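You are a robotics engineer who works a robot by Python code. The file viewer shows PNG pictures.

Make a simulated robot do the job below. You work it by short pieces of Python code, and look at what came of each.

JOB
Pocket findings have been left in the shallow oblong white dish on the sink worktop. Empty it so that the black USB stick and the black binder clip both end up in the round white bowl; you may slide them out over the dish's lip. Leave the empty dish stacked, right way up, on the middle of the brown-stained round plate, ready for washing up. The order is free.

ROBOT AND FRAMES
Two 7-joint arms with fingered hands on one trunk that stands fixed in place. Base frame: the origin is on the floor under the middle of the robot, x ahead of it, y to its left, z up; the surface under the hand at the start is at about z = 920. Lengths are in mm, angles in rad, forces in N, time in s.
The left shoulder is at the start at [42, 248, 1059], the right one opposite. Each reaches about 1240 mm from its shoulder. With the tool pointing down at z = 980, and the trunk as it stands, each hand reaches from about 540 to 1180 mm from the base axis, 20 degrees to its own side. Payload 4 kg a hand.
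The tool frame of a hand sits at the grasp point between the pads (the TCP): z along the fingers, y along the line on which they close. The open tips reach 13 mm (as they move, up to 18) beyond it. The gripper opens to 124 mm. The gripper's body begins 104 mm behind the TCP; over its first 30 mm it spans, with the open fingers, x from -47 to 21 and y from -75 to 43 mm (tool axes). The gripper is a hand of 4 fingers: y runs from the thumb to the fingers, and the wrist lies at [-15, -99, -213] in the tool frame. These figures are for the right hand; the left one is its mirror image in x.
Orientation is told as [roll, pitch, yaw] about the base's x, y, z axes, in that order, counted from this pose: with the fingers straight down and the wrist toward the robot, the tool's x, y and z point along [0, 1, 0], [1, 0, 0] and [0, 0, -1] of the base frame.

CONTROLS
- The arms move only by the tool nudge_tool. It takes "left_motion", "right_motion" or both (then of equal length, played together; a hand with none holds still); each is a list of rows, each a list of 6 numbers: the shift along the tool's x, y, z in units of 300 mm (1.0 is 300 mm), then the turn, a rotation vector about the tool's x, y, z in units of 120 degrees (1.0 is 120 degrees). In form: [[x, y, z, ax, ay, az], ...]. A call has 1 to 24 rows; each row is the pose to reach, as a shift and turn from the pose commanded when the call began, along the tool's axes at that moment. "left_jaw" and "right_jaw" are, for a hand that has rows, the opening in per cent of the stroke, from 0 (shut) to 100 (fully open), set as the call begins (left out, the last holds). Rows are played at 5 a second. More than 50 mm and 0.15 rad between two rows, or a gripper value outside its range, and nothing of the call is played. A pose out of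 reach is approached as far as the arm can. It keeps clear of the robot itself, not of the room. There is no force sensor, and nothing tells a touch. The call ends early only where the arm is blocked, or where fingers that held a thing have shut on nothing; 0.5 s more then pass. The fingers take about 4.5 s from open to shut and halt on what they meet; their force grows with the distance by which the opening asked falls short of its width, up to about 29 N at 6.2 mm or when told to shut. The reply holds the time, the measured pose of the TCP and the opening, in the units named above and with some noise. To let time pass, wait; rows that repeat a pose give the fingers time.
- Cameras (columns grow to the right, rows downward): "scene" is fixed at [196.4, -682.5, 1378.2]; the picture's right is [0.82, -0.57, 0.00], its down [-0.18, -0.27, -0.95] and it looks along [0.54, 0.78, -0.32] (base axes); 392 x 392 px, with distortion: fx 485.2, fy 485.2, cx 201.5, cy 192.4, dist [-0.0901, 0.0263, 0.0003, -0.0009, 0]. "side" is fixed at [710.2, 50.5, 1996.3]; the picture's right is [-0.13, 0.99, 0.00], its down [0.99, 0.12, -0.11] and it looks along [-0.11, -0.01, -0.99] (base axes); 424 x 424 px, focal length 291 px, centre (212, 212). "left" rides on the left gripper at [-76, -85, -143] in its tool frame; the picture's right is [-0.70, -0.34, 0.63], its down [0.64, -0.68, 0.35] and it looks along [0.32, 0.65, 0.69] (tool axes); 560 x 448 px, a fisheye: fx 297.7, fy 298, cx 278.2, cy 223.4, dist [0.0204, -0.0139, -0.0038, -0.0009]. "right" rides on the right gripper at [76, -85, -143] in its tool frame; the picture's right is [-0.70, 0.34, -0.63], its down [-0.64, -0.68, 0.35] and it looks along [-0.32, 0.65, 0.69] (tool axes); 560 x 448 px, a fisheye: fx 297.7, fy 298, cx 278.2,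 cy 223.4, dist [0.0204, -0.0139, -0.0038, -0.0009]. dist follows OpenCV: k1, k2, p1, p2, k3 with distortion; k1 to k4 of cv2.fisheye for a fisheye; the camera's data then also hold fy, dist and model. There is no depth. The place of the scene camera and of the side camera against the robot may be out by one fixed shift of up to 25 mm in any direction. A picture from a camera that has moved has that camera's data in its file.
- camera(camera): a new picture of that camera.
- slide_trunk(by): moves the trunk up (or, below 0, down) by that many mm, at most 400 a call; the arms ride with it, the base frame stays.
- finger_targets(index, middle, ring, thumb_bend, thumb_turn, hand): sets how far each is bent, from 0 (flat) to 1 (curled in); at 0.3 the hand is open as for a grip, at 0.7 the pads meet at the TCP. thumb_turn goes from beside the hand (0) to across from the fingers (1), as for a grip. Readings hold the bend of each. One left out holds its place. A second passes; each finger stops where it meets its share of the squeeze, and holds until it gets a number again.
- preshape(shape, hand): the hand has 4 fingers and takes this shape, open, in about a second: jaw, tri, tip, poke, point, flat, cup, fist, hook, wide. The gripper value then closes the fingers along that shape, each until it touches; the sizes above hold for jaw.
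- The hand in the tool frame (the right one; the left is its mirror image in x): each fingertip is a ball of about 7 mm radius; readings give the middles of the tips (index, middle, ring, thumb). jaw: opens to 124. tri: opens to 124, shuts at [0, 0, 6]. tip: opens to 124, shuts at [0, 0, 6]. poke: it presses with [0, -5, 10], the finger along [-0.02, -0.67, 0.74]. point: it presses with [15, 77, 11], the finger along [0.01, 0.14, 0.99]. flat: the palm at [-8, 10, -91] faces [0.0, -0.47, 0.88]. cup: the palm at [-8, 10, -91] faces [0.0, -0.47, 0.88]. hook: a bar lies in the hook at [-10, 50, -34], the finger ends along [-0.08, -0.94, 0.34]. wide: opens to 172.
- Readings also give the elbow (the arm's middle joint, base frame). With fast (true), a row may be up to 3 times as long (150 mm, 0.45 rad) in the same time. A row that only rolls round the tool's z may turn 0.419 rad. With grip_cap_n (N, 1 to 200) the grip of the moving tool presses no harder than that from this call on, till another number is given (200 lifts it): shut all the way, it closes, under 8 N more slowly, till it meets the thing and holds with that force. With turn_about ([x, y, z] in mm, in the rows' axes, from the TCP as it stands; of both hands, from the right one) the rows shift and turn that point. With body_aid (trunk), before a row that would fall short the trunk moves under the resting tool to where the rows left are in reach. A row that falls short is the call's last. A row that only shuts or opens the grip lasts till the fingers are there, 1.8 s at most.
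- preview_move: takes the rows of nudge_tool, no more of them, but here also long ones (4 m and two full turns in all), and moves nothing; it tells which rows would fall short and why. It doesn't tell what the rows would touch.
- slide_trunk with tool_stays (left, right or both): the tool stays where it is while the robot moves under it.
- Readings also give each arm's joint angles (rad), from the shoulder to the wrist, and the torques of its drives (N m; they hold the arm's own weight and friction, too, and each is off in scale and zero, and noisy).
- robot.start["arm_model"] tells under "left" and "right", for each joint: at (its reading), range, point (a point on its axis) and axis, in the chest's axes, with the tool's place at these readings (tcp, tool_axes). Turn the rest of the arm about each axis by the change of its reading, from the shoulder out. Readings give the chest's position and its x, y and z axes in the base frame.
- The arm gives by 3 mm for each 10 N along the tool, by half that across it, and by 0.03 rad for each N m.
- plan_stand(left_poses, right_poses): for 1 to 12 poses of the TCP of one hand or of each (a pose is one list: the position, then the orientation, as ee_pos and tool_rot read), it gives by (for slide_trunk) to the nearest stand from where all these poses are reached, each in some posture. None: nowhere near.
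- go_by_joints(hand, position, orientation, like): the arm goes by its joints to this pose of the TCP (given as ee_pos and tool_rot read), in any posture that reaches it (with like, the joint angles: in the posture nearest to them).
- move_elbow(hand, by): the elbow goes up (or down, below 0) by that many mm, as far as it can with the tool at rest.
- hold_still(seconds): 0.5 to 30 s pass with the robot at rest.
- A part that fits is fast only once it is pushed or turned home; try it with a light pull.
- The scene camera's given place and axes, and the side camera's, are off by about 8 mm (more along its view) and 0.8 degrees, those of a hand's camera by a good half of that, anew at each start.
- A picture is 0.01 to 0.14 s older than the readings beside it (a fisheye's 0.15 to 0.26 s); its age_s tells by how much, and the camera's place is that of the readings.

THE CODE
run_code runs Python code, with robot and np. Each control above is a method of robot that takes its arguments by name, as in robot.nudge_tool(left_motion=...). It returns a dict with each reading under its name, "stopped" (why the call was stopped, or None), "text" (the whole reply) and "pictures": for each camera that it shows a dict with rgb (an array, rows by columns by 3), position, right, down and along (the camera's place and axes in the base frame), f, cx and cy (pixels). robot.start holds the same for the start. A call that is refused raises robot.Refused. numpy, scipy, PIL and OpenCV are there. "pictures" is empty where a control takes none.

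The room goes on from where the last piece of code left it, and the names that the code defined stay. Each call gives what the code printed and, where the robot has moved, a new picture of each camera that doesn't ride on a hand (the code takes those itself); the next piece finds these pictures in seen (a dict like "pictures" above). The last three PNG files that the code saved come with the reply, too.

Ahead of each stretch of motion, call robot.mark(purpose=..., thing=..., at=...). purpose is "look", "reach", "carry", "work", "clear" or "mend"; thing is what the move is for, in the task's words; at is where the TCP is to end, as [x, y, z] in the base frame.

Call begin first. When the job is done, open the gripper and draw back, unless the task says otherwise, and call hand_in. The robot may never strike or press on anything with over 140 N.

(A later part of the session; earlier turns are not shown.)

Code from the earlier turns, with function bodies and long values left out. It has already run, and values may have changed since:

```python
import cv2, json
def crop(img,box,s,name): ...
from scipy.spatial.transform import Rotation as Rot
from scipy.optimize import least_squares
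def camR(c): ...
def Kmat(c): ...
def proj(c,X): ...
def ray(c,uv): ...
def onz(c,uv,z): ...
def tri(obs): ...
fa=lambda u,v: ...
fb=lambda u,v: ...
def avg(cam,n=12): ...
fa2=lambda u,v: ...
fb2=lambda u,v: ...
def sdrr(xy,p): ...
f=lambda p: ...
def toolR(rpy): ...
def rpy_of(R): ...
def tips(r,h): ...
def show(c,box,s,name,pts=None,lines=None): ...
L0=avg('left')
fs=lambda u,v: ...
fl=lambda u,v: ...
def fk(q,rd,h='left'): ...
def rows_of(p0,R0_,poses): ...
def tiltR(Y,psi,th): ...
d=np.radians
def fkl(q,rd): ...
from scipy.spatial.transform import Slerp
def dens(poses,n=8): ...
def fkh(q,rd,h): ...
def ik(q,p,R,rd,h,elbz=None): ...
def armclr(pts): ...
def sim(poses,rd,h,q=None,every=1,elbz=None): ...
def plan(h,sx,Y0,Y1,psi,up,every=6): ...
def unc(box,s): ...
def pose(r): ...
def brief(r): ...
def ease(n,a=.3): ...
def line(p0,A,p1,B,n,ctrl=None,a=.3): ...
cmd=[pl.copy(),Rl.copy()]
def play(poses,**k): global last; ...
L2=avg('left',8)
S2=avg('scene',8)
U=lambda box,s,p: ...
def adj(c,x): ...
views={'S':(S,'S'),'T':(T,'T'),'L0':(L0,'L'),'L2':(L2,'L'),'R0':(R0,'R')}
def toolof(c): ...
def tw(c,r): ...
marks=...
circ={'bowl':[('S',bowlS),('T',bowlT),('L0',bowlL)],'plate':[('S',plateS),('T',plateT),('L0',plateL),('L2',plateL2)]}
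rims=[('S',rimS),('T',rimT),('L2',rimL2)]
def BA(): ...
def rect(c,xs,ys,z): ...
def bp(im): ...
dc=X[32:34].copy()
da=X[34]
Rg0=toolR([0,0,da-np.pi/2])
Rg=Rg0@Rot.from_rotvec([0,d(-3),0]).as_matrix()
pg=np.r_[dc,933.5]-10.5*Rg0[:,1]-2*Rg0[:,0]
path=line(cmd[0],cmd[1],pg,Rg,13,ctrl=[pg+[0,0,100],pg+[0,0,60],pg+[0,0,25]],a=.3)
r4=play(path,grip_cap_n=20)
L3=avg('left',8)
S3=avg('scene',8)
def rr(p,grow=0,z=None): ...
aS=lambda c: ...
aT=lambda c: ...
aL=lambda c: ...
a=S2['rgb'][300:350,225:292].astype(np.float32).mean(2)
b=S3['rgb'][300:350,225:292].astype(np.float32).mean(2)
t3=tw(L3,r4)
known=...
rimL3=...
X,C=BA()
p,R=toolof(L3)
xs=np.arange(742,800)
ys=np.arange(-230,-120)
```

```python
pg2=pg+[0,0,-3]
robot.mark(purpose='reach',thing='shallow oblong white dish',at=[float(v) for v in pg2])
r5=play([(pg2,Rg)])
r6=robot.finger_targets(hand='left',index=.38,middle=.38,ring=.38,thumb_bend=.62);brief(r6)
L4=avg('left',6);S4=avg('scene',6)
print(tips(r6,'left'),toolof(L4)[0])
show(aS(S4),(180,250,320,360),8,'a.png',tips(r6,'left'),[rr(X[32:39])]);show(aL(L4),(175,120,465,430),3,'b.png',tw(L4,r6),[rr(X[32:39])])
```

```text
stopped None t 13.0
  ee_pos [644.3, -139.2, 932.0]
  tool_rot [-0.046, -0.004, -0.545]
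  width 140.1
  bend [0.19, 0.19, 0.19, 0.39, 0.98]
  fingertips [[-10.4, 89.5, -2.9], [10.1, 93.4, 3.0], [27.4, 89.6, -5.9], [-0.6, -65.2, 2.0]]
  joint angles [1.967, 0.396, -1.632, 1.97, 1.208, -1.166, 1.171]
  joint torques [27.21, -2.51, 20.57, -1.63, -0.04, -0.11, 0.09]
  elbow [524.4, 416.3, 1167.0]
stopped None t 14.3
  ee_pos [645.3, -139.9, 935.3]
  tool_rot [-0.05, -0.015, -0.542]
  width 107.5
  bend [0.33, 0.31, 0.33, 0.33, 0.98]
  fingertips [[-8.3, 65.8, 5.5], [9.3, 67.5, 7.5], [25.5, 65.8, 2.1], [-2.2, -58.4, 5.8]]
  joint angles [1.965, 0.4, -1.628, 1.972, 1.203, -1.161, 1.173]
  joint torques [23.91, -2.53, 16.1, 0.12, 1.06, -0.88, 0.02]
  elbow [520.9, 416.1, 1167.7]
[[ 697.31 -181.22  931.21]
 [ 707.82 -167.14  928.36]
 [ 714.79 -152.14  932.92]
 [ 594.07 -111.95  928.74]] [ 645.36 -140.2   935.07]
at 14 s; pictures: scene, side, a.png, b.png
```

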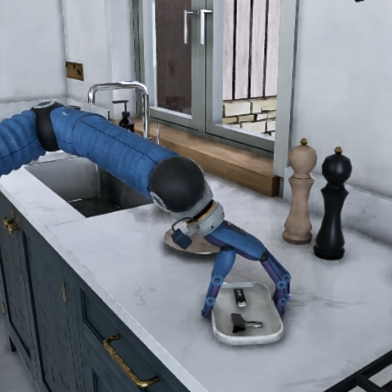

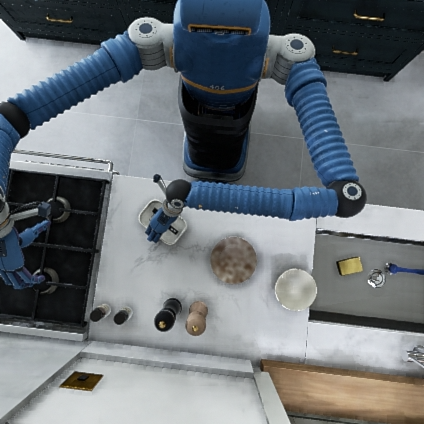

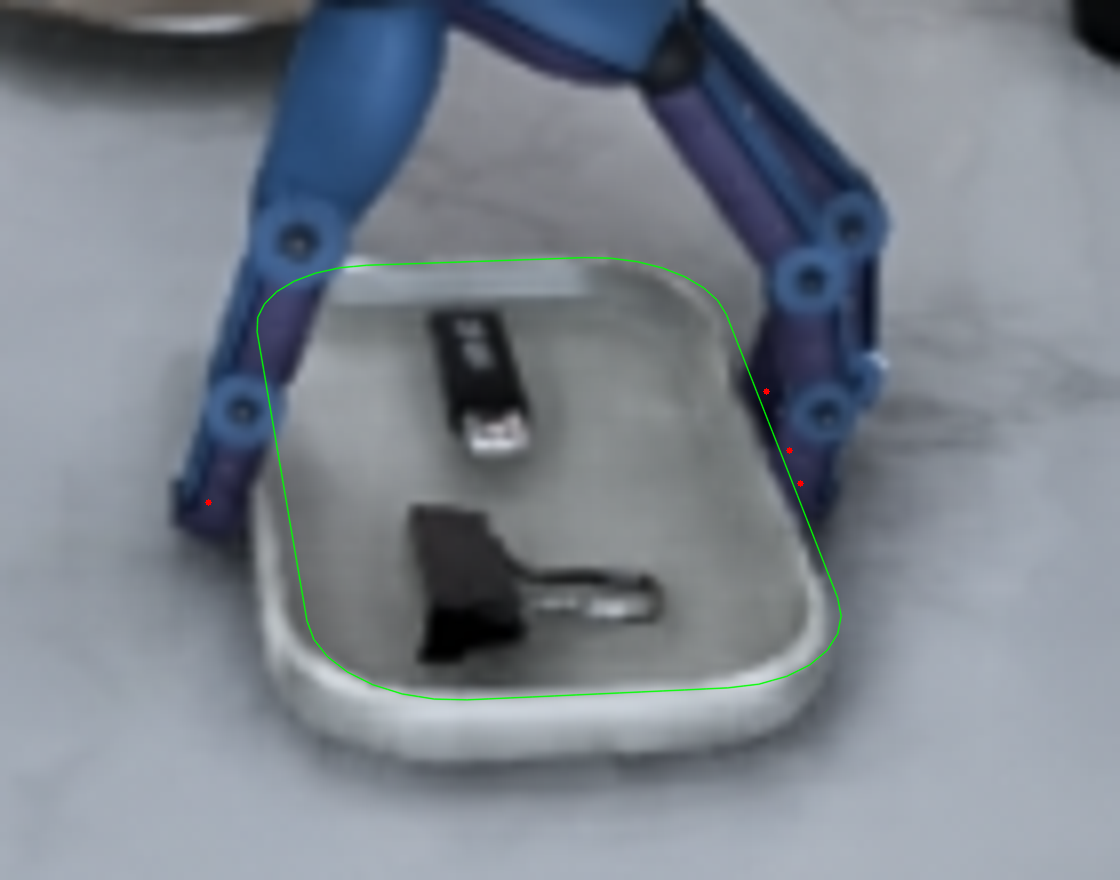

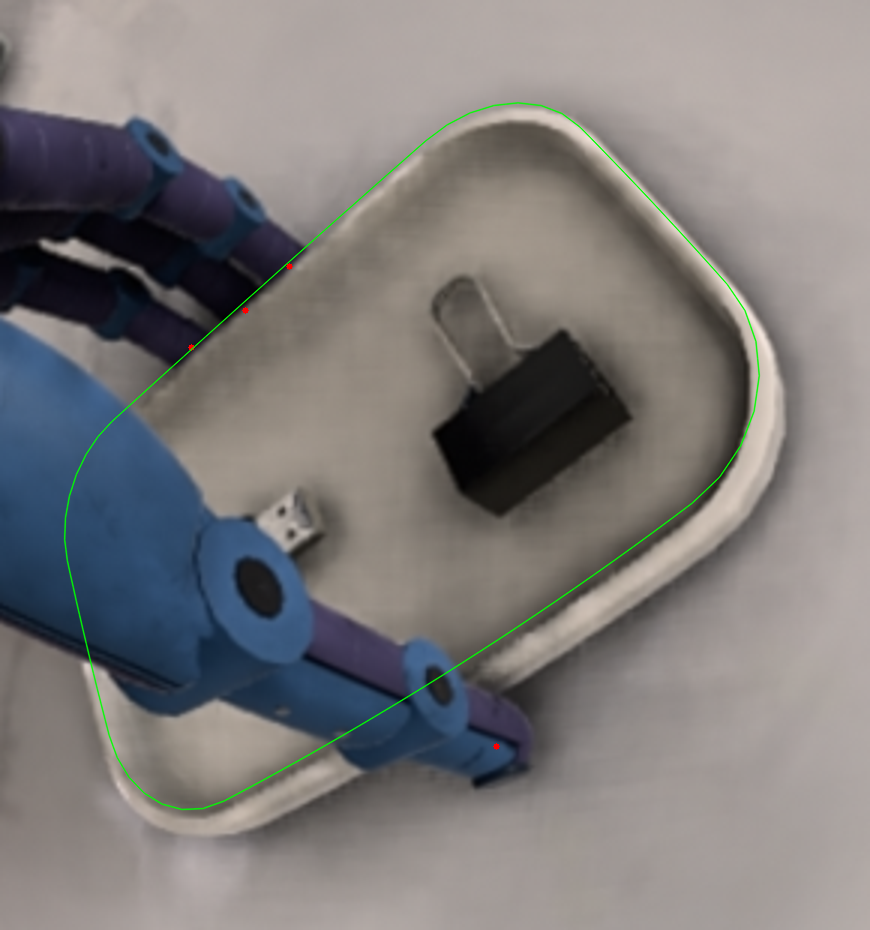

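```python
robot.mark(purpose='carry',thing='shallow oblong white dish',at=[835,460,1015])
p1=np.array([654,-112,975.])
path=line(cmd[0],cmd[1],p1,Rg,8,ctrl=[pg2+[0,0,30]],a=.35)
r7=play(path)
L5=avg('left',6);S5=avg('scene',6)
def intool(c):
    p,R=toolof(c);o=dict(aL(c));o['position']=(o['position']-p)@R
    for k in('right','down','along'):o[k]=o[k]@R
    return o
show(aS(S5),(170,215,320,360),7,'a.png',tips(r7,'left'));show(aL(L5),(175,120,465,430),3,'b.png',tw(L5,r7))
m=np.dstack([L4['rgb'][...,1],L5['rgb'][...,1],L5['rgb'][...,1]]);crop(m,(175,120,465,430),3,'c.png')
```

```text
stopped None t 16.2
  ee_pos [653.0, -111.8, 976.5]
  tool_rot [-0.052, 0.0, -0.543]
  width 86.4
  bend [0.4, 0.37, 0.38, 0.41, 0.98]
  fingertips [[-8.1, 53.0, 6.2], [10.0, 57.2, 6.5], [24.6, 57.4, 1.7], [-2.4, -47.9, 7.8]]
  joint angles [2.002, 0.45, -1.595, 1.96, 1.293, -1.176, 1.093]
  joint torques [26.14, -4.06, 20.29, -2.69, 0.04, -0.01, -0.03]
  elbow [507.0, 438.4, 1186.2]
at 16 s; pictures: scene, side, a.png, b.png, c.png
```

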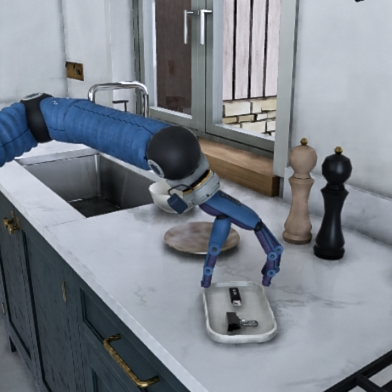

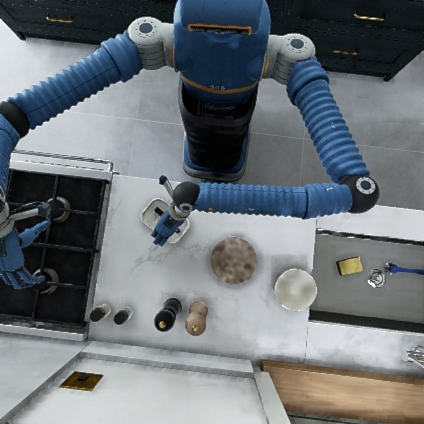

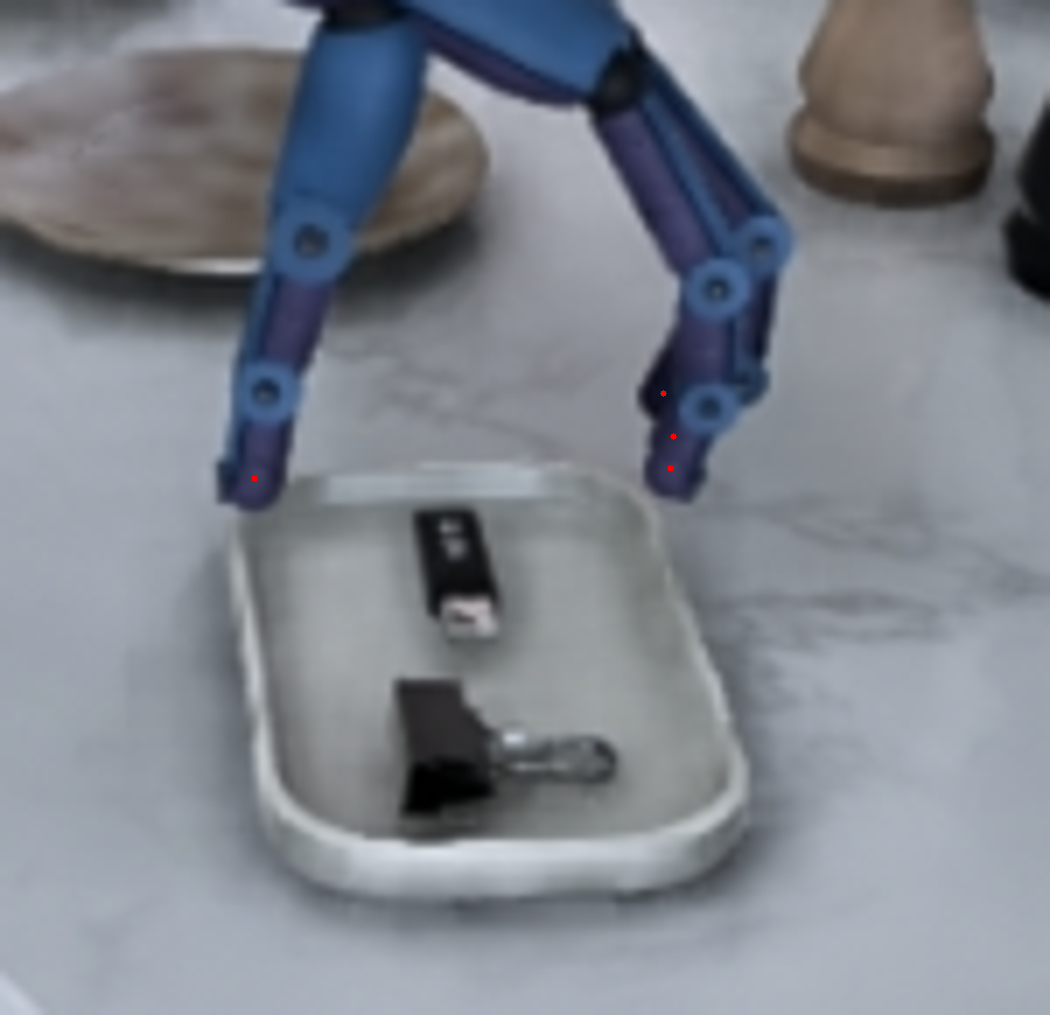

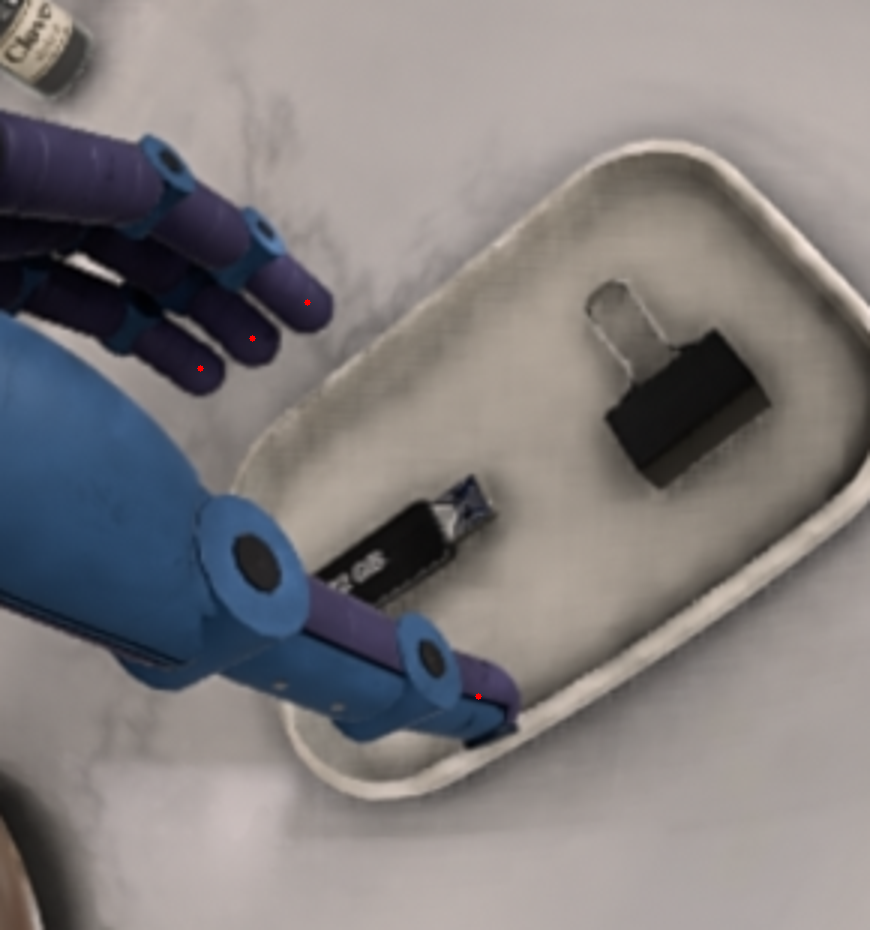

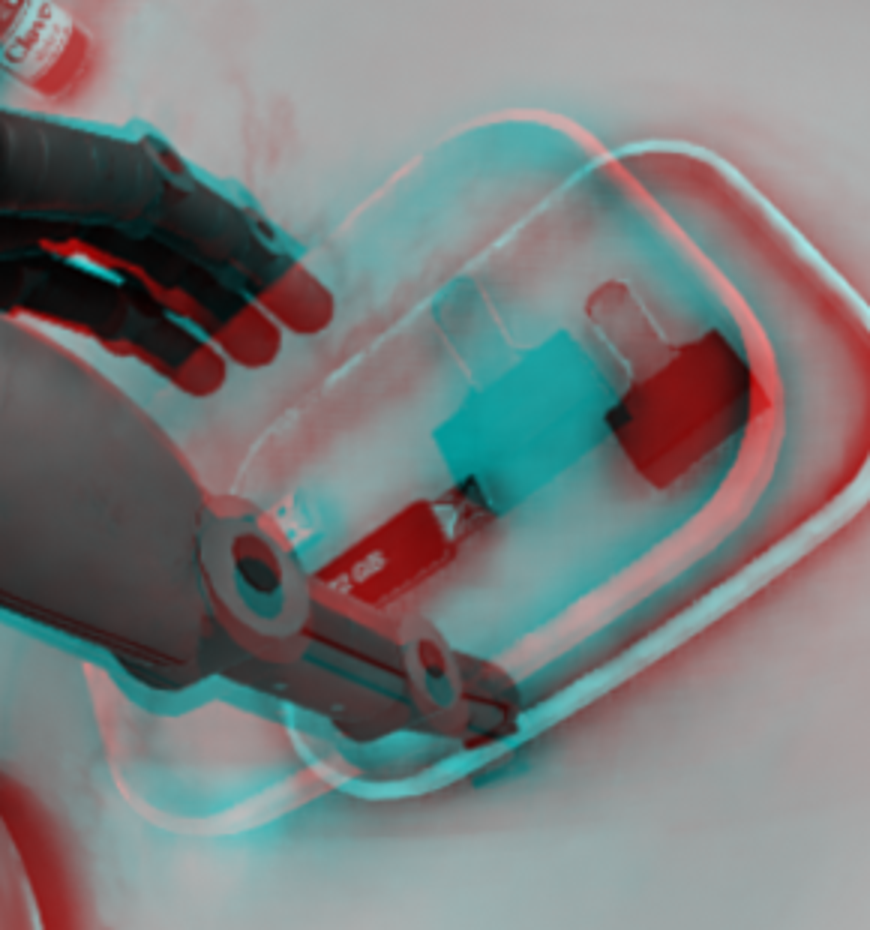

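```python
def onx(c,uv,Lc,x):
    p,R=toolof(Lc);o=(c['position']-p)@R;dd=ray(c,uv)[0]@R;return (o+dd*(x-o[0])/dd[0])[1:]
def chain(nm,Lc,box,s,pts,xs):
    q=np.array([onx(C['S'],u,Lc,x) for u,x in zip(unc(box,s)(pts),xs)]);dq=np.diff(q,axis=0)
    print(nm,np.round(q,1).tolist(),'ang',np.degrees(np.arctan2(dq[:,0],dq[:,1])),'len',np.linalg.norm(dq,axis=1))
tx=(-14,-10.5,-1.5)
chain('0',L0,(90,0),8,[(316,385),(268,512),(228,595)],tx)
chain('A',L2,(185,180),10,[(280,155),(161,362),(170,493)],tx)
chain('B',L3,(180,250),8,[(293,238),(187,386),(170,483)],tx)
chain('C',L4,(180,250),8,[(298,243),(243,412),(212,508)],tx)
chain('D',L5,(170,215),7,[(310,243),(266,392),(255,478)],tx)
ix=(-17.5,-16,-8.5)
chain('i0',L0,(90,0),8,[(627,422),(641,520),(626,586)],ix)
chain('iA',L2,(185,180),10,[(982,190),(1050,354),(1057,455)],ix)
chain('iC',L4,(180,250),8,[(810,280),(824,412),(803,488)],ix)
chain('iD',L5,(170,215),7,[(716,290),(708,408),(675,470)],ix)
print(r7['text'])
T5=avg('side',6)
rimL5=unc((175,120),3)([(235,490),(275,425),(400,325),(500,243),(600,162),(660,148),(715,170),(790,245),(860,322),(840,495),(750,568),(650,640),(560,700),(420,782),(370,790),(315,758),(290,715)])
rimS5=unc((170,215),7)([(238,560),(252,680),(266,770),(305,825),(380,846),(550,843),(670,833),(725,808),(738,770),(705,670),(660,545),(620,485),(520,465),(380,468)])
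def fitdish(obs,z=None):
    def par(x): return np.r_[x[:3],X[35:38],x[3] if z is None else z]
    s=least_squares(lambda x:np.concatenate([sdrr(onz(c,u,par(x)[6])[:,:2],par(x)) for c,u in obs]),np.r_[np.mean(onz(obs[0][0],obs[0][1],940)[:,:2],0),X[34],X[38]]);print(par(s.x),np.degrees(s.x[2]),s.fun.std());return par(s.x)
D5=fitdish([(aL(L5),rimL5),(C['S'],rimS5)])
show(S4,(192,272,232,328),16,'a.png');show(S4,(262,265,302,328),14,'b.png')
```

```text
0 [[-43.3, -61.5], [-59.4, -24.0], [-69.8, 1.2]] ang [-23.24 -22.33] len [40.82 27.17]
A [[-40.2, -59.6], [-58.7, -23.4], [-56.4, 3.6]] ang [-26.95   4.74] len [40.68 27.08]
B [[-40.8, -60.9], [-61.8, -26.6], [-64.7, 0.8]] ang [-31.47  -6.01] len [40.23 27.62]
C [[-40.7, -59.1], [-51.7, -19.5], [-57.6, 7.8]] ang [-15.53 -12.16] len [41.05 27.89]
D [[-35.5, -56.7], [-45.3, -17.2], [-47.0, 9.9]] ang [-13.84  -3.69] len [40.71 27.17]
i0 [[65.0, -47.7], [70.7, -16.6], [69.2, 4.9]] ang [10.32 -3.95] len [31.6  21.54]
iA [[72.2, -52.6], [85.7, -23.4], [90.2, -2.2]] ang [24.71 11.93] len [32.16 21.65]
iC [[63.5, -47.5], [68.1, -16.2], [66.2, 5.7]] ang [ 8.34 -4.73] len [31.56 22.04]
iD [[60.6, -43.5], [60.5, -12.2], [54.9, 7.7]] ang [ -0.23 -15.8 ] len [31.32 20.73]
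time: 16.2
left_ee_pos: [653.0, -111.8, 976.5]
left_tool_rot: [-0.052, 0.0, -0.543]
left_width: 86.4
left_shape: fingers
left_bend: [0.4, 0.37, 0.38, 0.41, 0.98]
left_fingertips: [[-8.1, 53.0, 6.2], [10.0, 57.2, 6.5], [24.6, 57.4, 1.7], [-2.4, -47.9, 7.8]]
left_joint angles: [2.002, 0.45, -1.595, 1.96, 1.293, -1.176, 1.093]
left_joint torques: [26.14, -4.06, 20.29, -2.69, 0.04, -0.01, -0.03]
left_elbow: [507.0, 438.4, 1186.2]
right_ee_pos: [771.8, -375.6, 1266.1]
right_tool_rot: [0.0, 0.003, -0.001]
right_width: 123.8
right_shape: jaw
right_bend: [0.3, 0.3, 0.3, 0.3, 0.98]
right_fingertips: [[8.6, 68.8, 4.9], [-8.9, 68.7, 4.3], [-26.8, 69.6, -0.1], [0.4, -68.8, 0.9]]
right_joint angles: [1.925, 0.833, -0.949, 1.543, -1.888, 1.826, -2.566]
right_joint torques: [26.79, -6.79, 5.87, 1.27, -0.61, -0.72, 0.82]
right_elbow: [401.0, -611.6, 1150.5]
left joints allow a turn about the tool's z of: [3.665, -2.618]
trunk travel left (down, up): [-222.0, 255.0]
chest position: [9.0, -2.5, 1060.6]
chest axes: [[0.9866, 0.0003, -0.1633], [0.0001, 1.0, 0.0021], [0.1633, -0.002, 0.9866]]
[ 645.46 -131.86    1.02  165.86  105.8    27.75  933.56] 58.68613315627649 0.7420610599047505
at 16 s; pictures: a.png, b.png
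```

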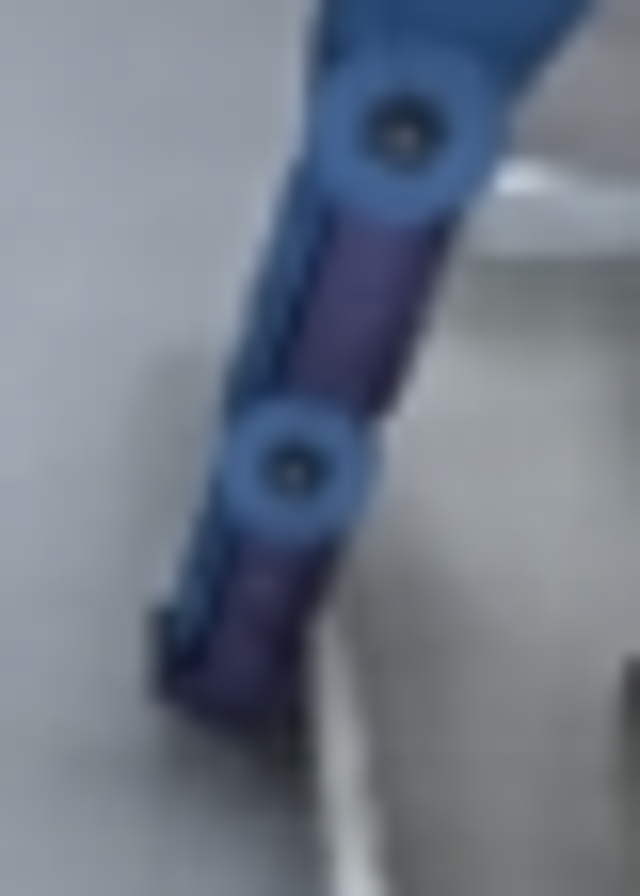

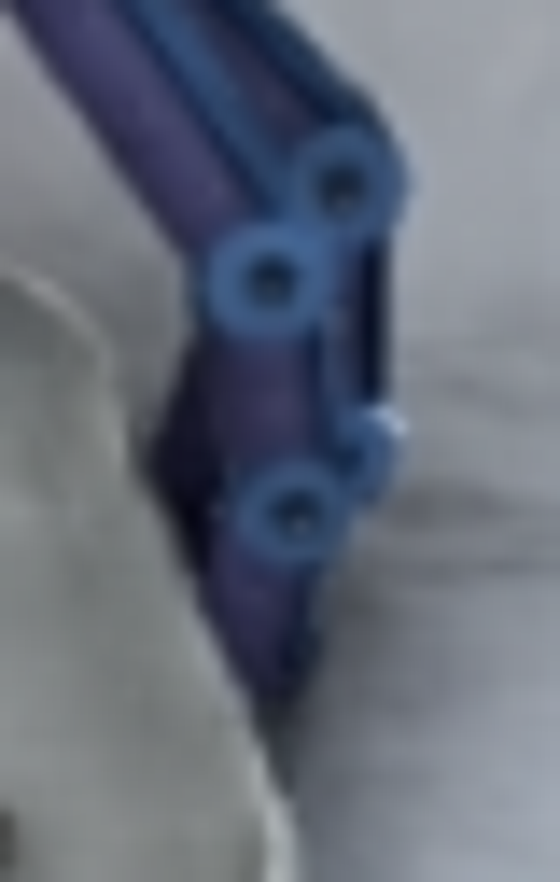

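```python
def Jac(r):
    pc,Rc,pts,axs=fkh(r['left_joint angles'],r,'left')
    return np.vstack([np.cross(axs,pc-pts).T/1000,axs.T]),Rc
J,Rc=Jac(r6)
free=np.mean([r['left_joint torques'] for r in (r4,r5,r7)],0)
dt=-(np.array(r6['left_joint torques'])-free);print(dt)
Wt=1/np.array([.6,.7,.4,.5,.1,.1,.06])
for nm,pt in [('thumb',[-2,-58,14]),('middle',[9,67,14]),('centre',[3,5,14])]:
    rr_=Rc@np.array(pt)/1000
    A=np.array([J.T@np.r_[Rc[:,i],np.cross(rr_,Rc[:,i])] for i in range(3)]).T
    f_=np.linalg.lstsq(A*Wt[:,None],dt*Wt,rcond=None)[0];print(nm,'force (tool axes)',f_,'res',(A@f_-dt)*Wt)
w=np.linalg.lstsq(J.T*Wt[:,None],dt*Wt,rcond=None)[0];print(w[:3]@Rc,w[3:]@Rc)
print(toolof(L4)[0],rpy_of(toolof(L4)[1])*1000,toolof(L5)[0],rpy_of(toolof(L5)[1])*1000)
```

```text
[ 2.72 -0.75  4.25 -2.4  -1.1   0.79  0.03]
thumb force (tool axes) [-0.59  4.91 -5.58] res [ 1.6   1.79 -1.54 -0.64  0.23 -0.99  2.75]
middle force (tool axes) [-0.95  2.78 -4.88] res [ 1.41  1.16 -1.62  1.7  -0.54  0.59  0.21]
centre force (tool axes) [-0.92  3.78 -5.27] res [ 1.55  1.34 -1.4   0.67 -0.07  0.19  1.71]
[-2.41  5.9  -5.52] [ 0.47  0.37 -0.01]
[ 645.36 -140.2   935.07] [ -49.24  -10.23 -544.56] [ 653.54 -110.21  977.03] [ -51.04    4.03 -544.23]
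at 16 s; pictures: none, as the robot has not moved
```

```python
Rh0=toolR([0,0,D5[2]-np.pi/2]);Rh=Rh0@Rot.from_rotvec([d(3),d(4),0]).as_matrix()
ph=np.r_[D5[:2],934.0]-20.5*Rh0[:,1]+0.5*Rh0[:,0];print(ph,rpy_of(Rh))
robot.mark(purpose='mend',thing='shallow oblong white dish',at=[float(v) for v in ph])
r8=robot.finger_targets(hand='left',index=.18,middle=.2,ring=.18);brief(r8)
print((ph+np.array(r8['left_fingertips'])@Rh.T-np.r_[D5[:2],920])@Rh0)
S6=avg('scene',4);show(aS(S6),(170,215,320,360),7,'a.png',tips(r8,'left'))
```

```text
[ 628.2  -120.78  934.  ] [ 0.07  0.05 -0.54]
stopped None t 17.5
  ee_pos [653.1, -111.8, 976.3]
  tool_rot [-0.052, 0.002, -0.543]
  width 123.4
  bend [0.19, 0.2, 0.2, 0.41, 0.98]
  fingertips [[-9.4, 88.8, -3.0], [9.6, 90.5, 2.8], [27.3, 88.2, -3.4], [-2.3, -49.2, 7.7]]
  joint angles [2.002, 0.45, -1.595, 1.96, 1.293, -1.176, 1.093]
  joint torques [25.81, -3.7, 20.67, -2.01, -0.06, 0.1, 0.02]
  elbow [507.0, 438.4, 1186.2]
[[ -8.92  68.32 -11.69]
 [ 10.44  69.75  -7.15]
 [ 27.66  67.81 -14.68]
 [ -1.35 -70.04  -8.74]]
at 17 s; pictures: scene, side, a.png
```

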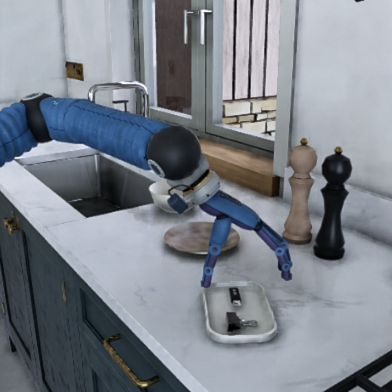

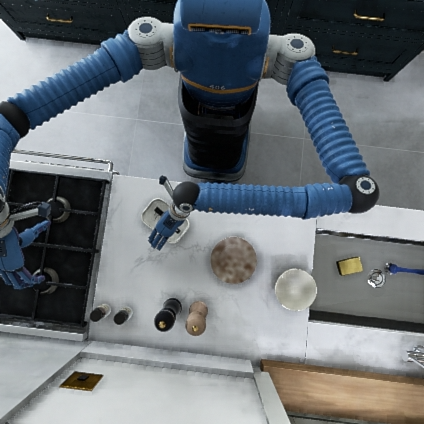

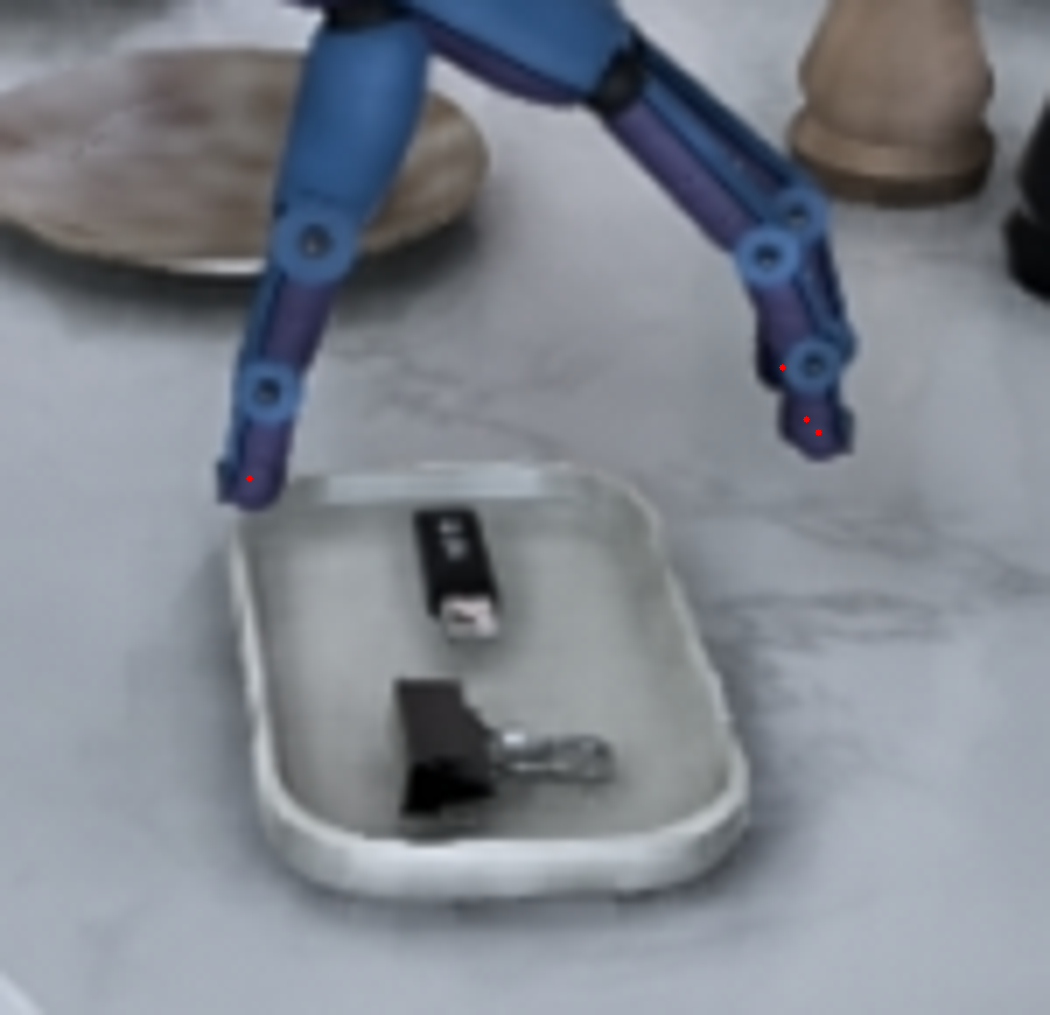

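```python
path=line(cmd[0],cmd[1],ph,Rh,10,ctrl=[ph+[0,0,42],ph+[0,0,35],ph+[0,0,20]],a=.3)
sl=Slerp([0,1],Rot.from_matrix([cmd[1],Rh]));path=[(p,sl(min(1,s/.7)).as_matrix()) for (p,R),s in zip(path,ease(10))]
r9=play(path,grip_cap_n=200)
L7=avg('left',6);S7=avg('scene',6)
print((tw(L7,r9)-np.r_[D5[:2],920])@Rh0,toolof(L7)[0])
show(aS(S7),(180,250,320,360),8,'a.png',tips(r9,'left'),[rr(D5)]);show(aL(L7),(175,120,465,430),3,'b.png',tw(L7,r9),[rr(D5)])
```

```text
stopped None t 19.8
  ee_pos [628.5, -119.1, 935.7]
  tool_rot [0.073, 0.051, -0.547]
  width 125.0
  bend [0.18, 0.2, 0.18, 0.41, 0.98]
  fingertips [[-8.7, 90.5, -3.6], [8.6, 91.3, 2.6], [28.0, 93.0, -5.2], [-2.2, -48.9, 8.1]]
  joint angles [2.016, 0.38, -1.662, 1.995, 1.244, -1.258, 1.138]
  joint torques [25.88, -2.67, 19.54, -2.35, -0.17, -0.08, 0.06]
  elbow [519.0, 409.2, 1196.2]
[[ -7.34  70.27 -13.59]
 [ 10.37  70.82  -8.67]
 [ 29.13  73.02 -17.8 ]
 [  0.1  -69.52  -9.9 ]] [ 629.02 -119.92  935.51]
at 20 s; pictures: scene, side, a.png, b.png
```

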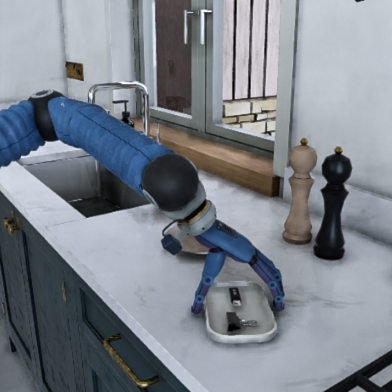

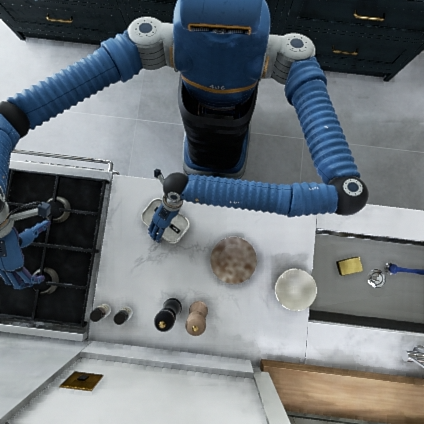

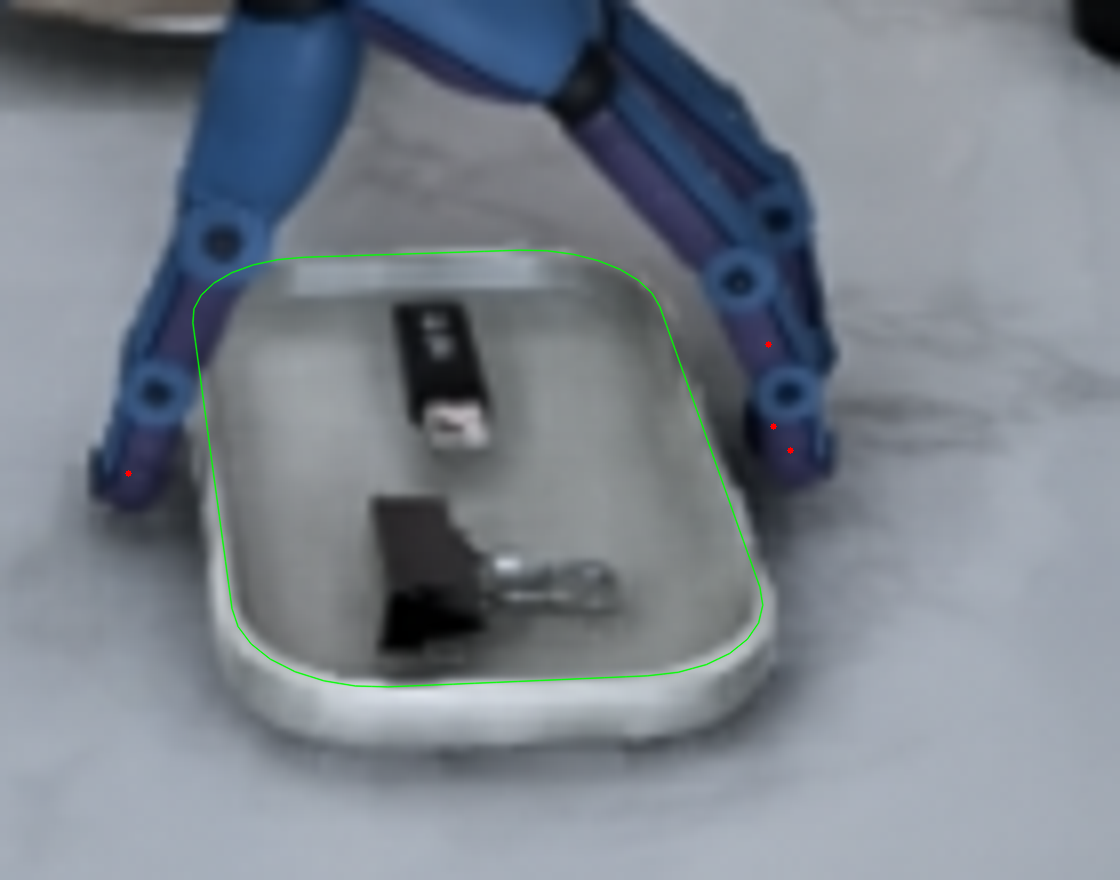

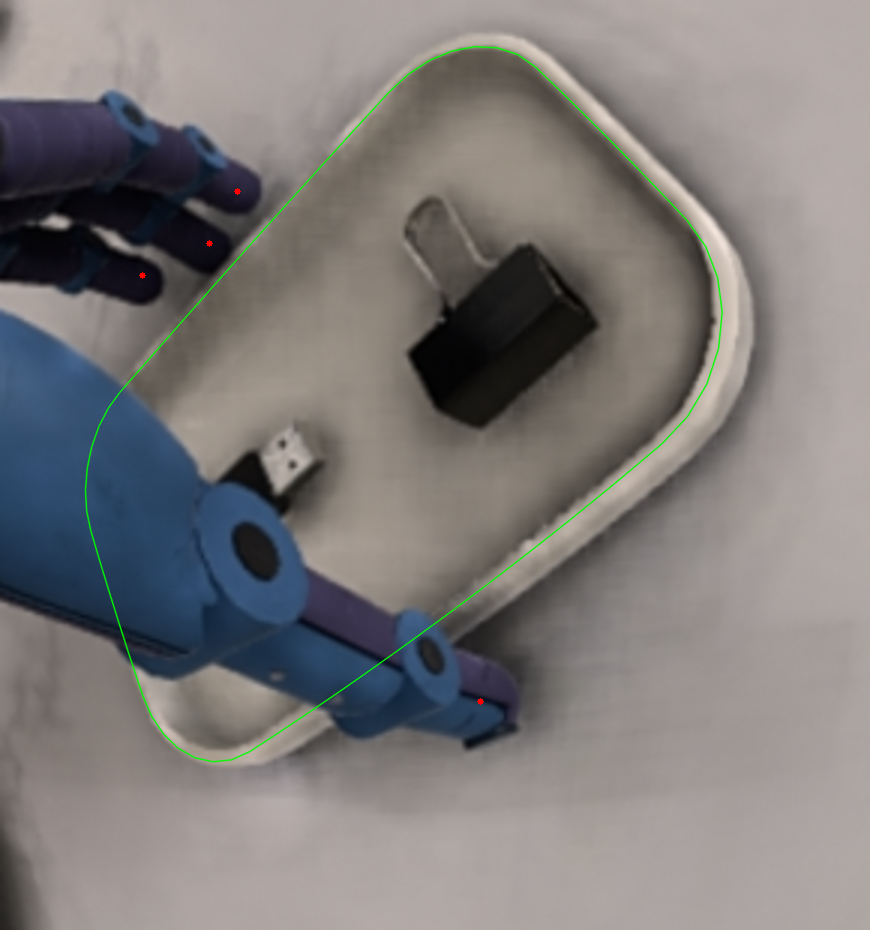

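```python
r10=robot.finger_targets(hand='left',index=.25,middle=.26,thumb_bend=.65);brief(r10)
L8=avg('left',6);S8=avg('scene',6)
print((tw(L8,r10)-np.r_[D5[:2],920])@Rh0,toolof(L8)[0])
show(aS(S8),(180,250,320,360),8,'a.png',tips(r10,'left'),[rr(D5)]);show(aL(L8),(175,120,465,430),3,'b.png',tw(L8,r10),[rr(D5)])
```

```text
stopped None t 21.1
  ee_pos [628.4, -119.4, 935.9]
  tool_rot [0.073, 0.045, -0.545]
  width 106.2
  bend [0.25, 0.26, 0.18, 0.41, 0.98]
  fingertips [[-8.5, 77.2, 2.7], [8.6, 77.5, 4.8], [28.0, 93.0, -5.2], [-3.4, -44.0, 9.3]]
  joint angles [2.014, 0.382, -1.662, 1.997, 1.237, -1.257, 1.14]
  joint torques [25.44, -2.33, 17.64, -1.92, 0.47, -0.53, -0.02]
  elbow [519.0, 409.2, 1196.2]
[[ -7.99  56.39  -9.2 ]
 [  9.22  56.66  -8.36]
 [ 27.81  72.7  -19.02]
 [ -2.36 -64.96  -8.8 ]] [ 628.06 -120.9   936.21]
at 21 s; pictures: scene, side, a.png, b.png
```

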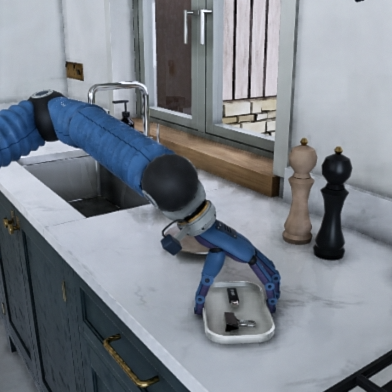

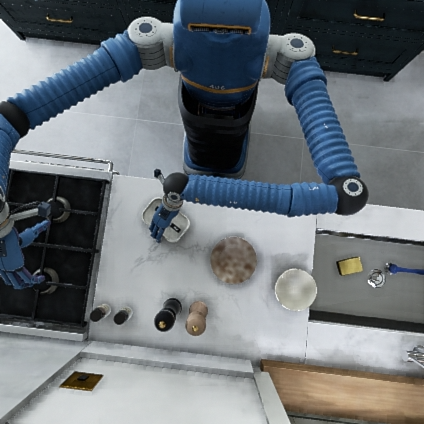

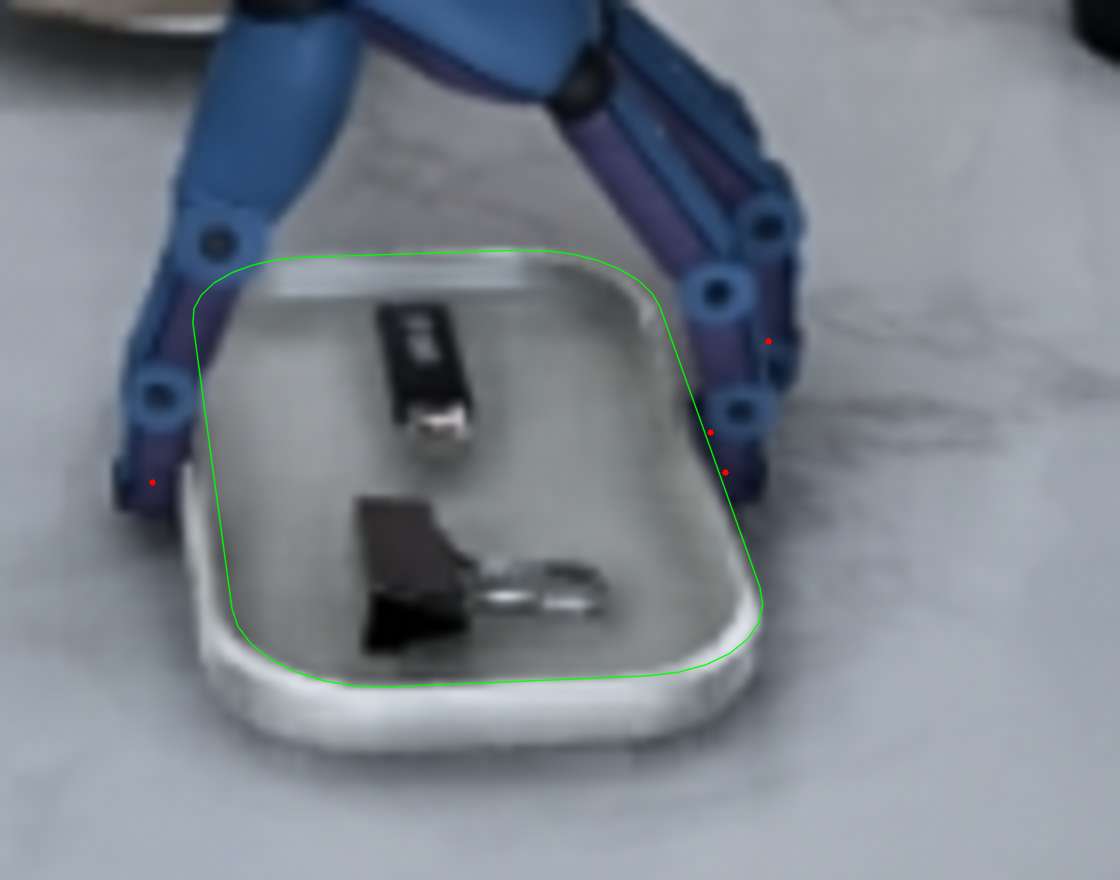

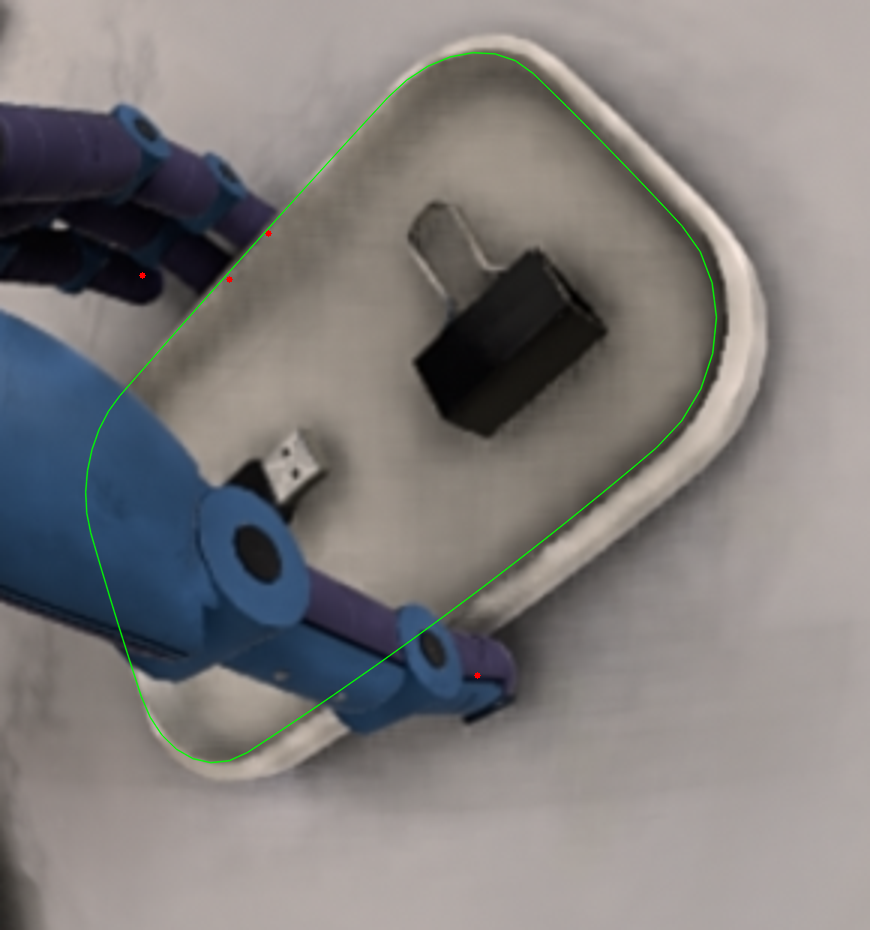

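```python
robot.mark(purpose='carry',thing='shallow oblong white dish',at=[820,470,1015])
r11=play(line(cmd[0],cmd[1],ph+[0,0,18],Rh,6,a=.35))
L9=avg('left',6);S9=avg('scene',6)
show(aS(S9),(180,250,320,360),8,'a.png',tips(r11,'left'),[rr(D5)])
def diff(A,B,name): crop(np.dstack([A['rgb'][...,1],B['rgb'][...,1],B['rgb'][...,1]]),(175,110,465,420),3,name)
diff(L8,L9,'b.png')
```

```text
stopped None t 22.4
  ee_pos [628.0, -120.8, 953.4]
  tool_rot [0.074, 0.052, -0.547]
  width 106.2
  bend [0.26, 0.27, 0.18, 0.1, 0.97]
  fingertips [[-8.5, 77.2, 2.7], [8.7, 75.1, 5.9], [28.0, 93.0, -5.2], [-4.5, -45.6, 7.9]]
  joint angles [2.03, 0.379, -1.642, 1.984, 1.272, -1.272, 1.122]
  joint torques [26.78, -2.34, 21.98, -2.91, -0.2, -0.15, -0.08]
  elbow [519.6, 408.1, 1203.9]
at 22 s; pictures: scene, side, a.png, b.png
```

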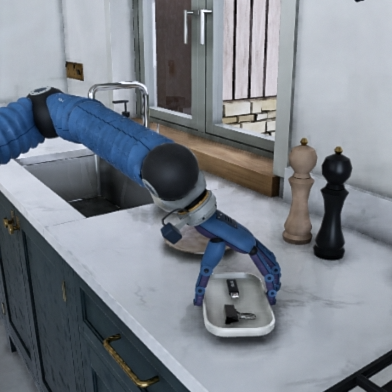

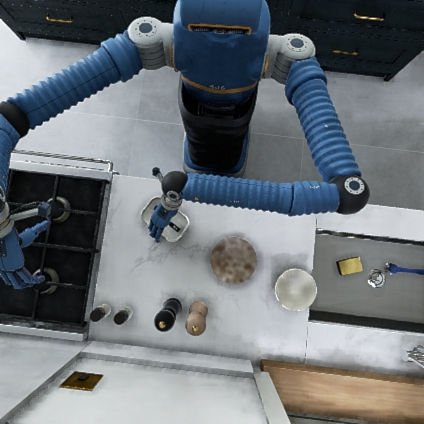

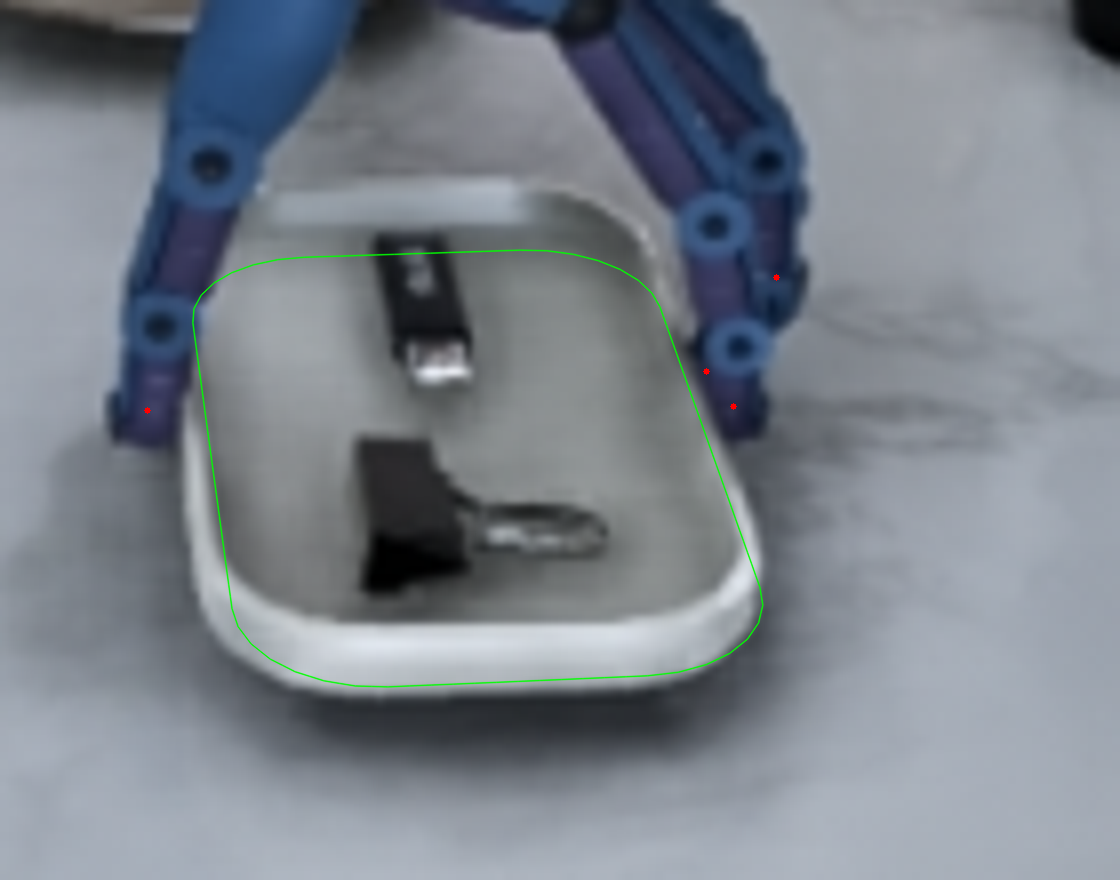

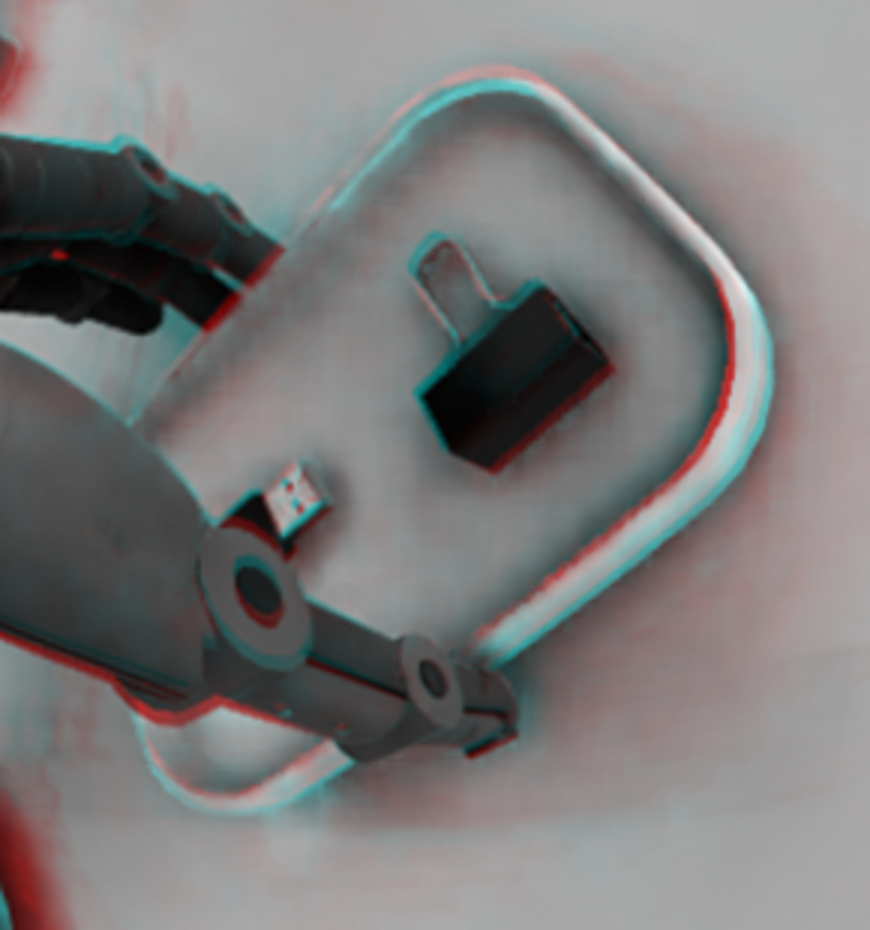

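```python
pa=np.array([700,45,992.])
r12=play(line(cmd[0],cmd[1],pa,Rh,10,a=.4))
L10=avg('left',6);S10=avg('scene',6);T10=avg('side',6)
show(aS(S10),(150,190,280,300),8,'a.png',tips(r12,'left'))
diff(L9,L10,'b.png');show(L10,(195,110,445,400),4,'c.png')
```

```text
stopped None t 24.7
  ee_pos [699.6, 45.7, 993.2]
  tool_rot [0.074, 0.052, -0.547]
  width 106.2
  bend [0.26, 0.27, 0.18, 0.1, 0.97]
  fingertips [[-8.5, 77.2, 2.7], [8.7, 75.1, 5.9], [28.0, 93.0, -5.2], [-4.5, -45.6, 7.9]]
  joint angles [2.044, 0.672, -1.625, 1.965, 1.381, -1.222, 0.796]
  joint torques [26.65, -7.43, 22.02, -2.8, -0.03, 0.34, 0.07]
  elbow [451.5, 543.6, 1190.5]
at 25 s; pictures: scene, side, a.png, b.png, c.png
```

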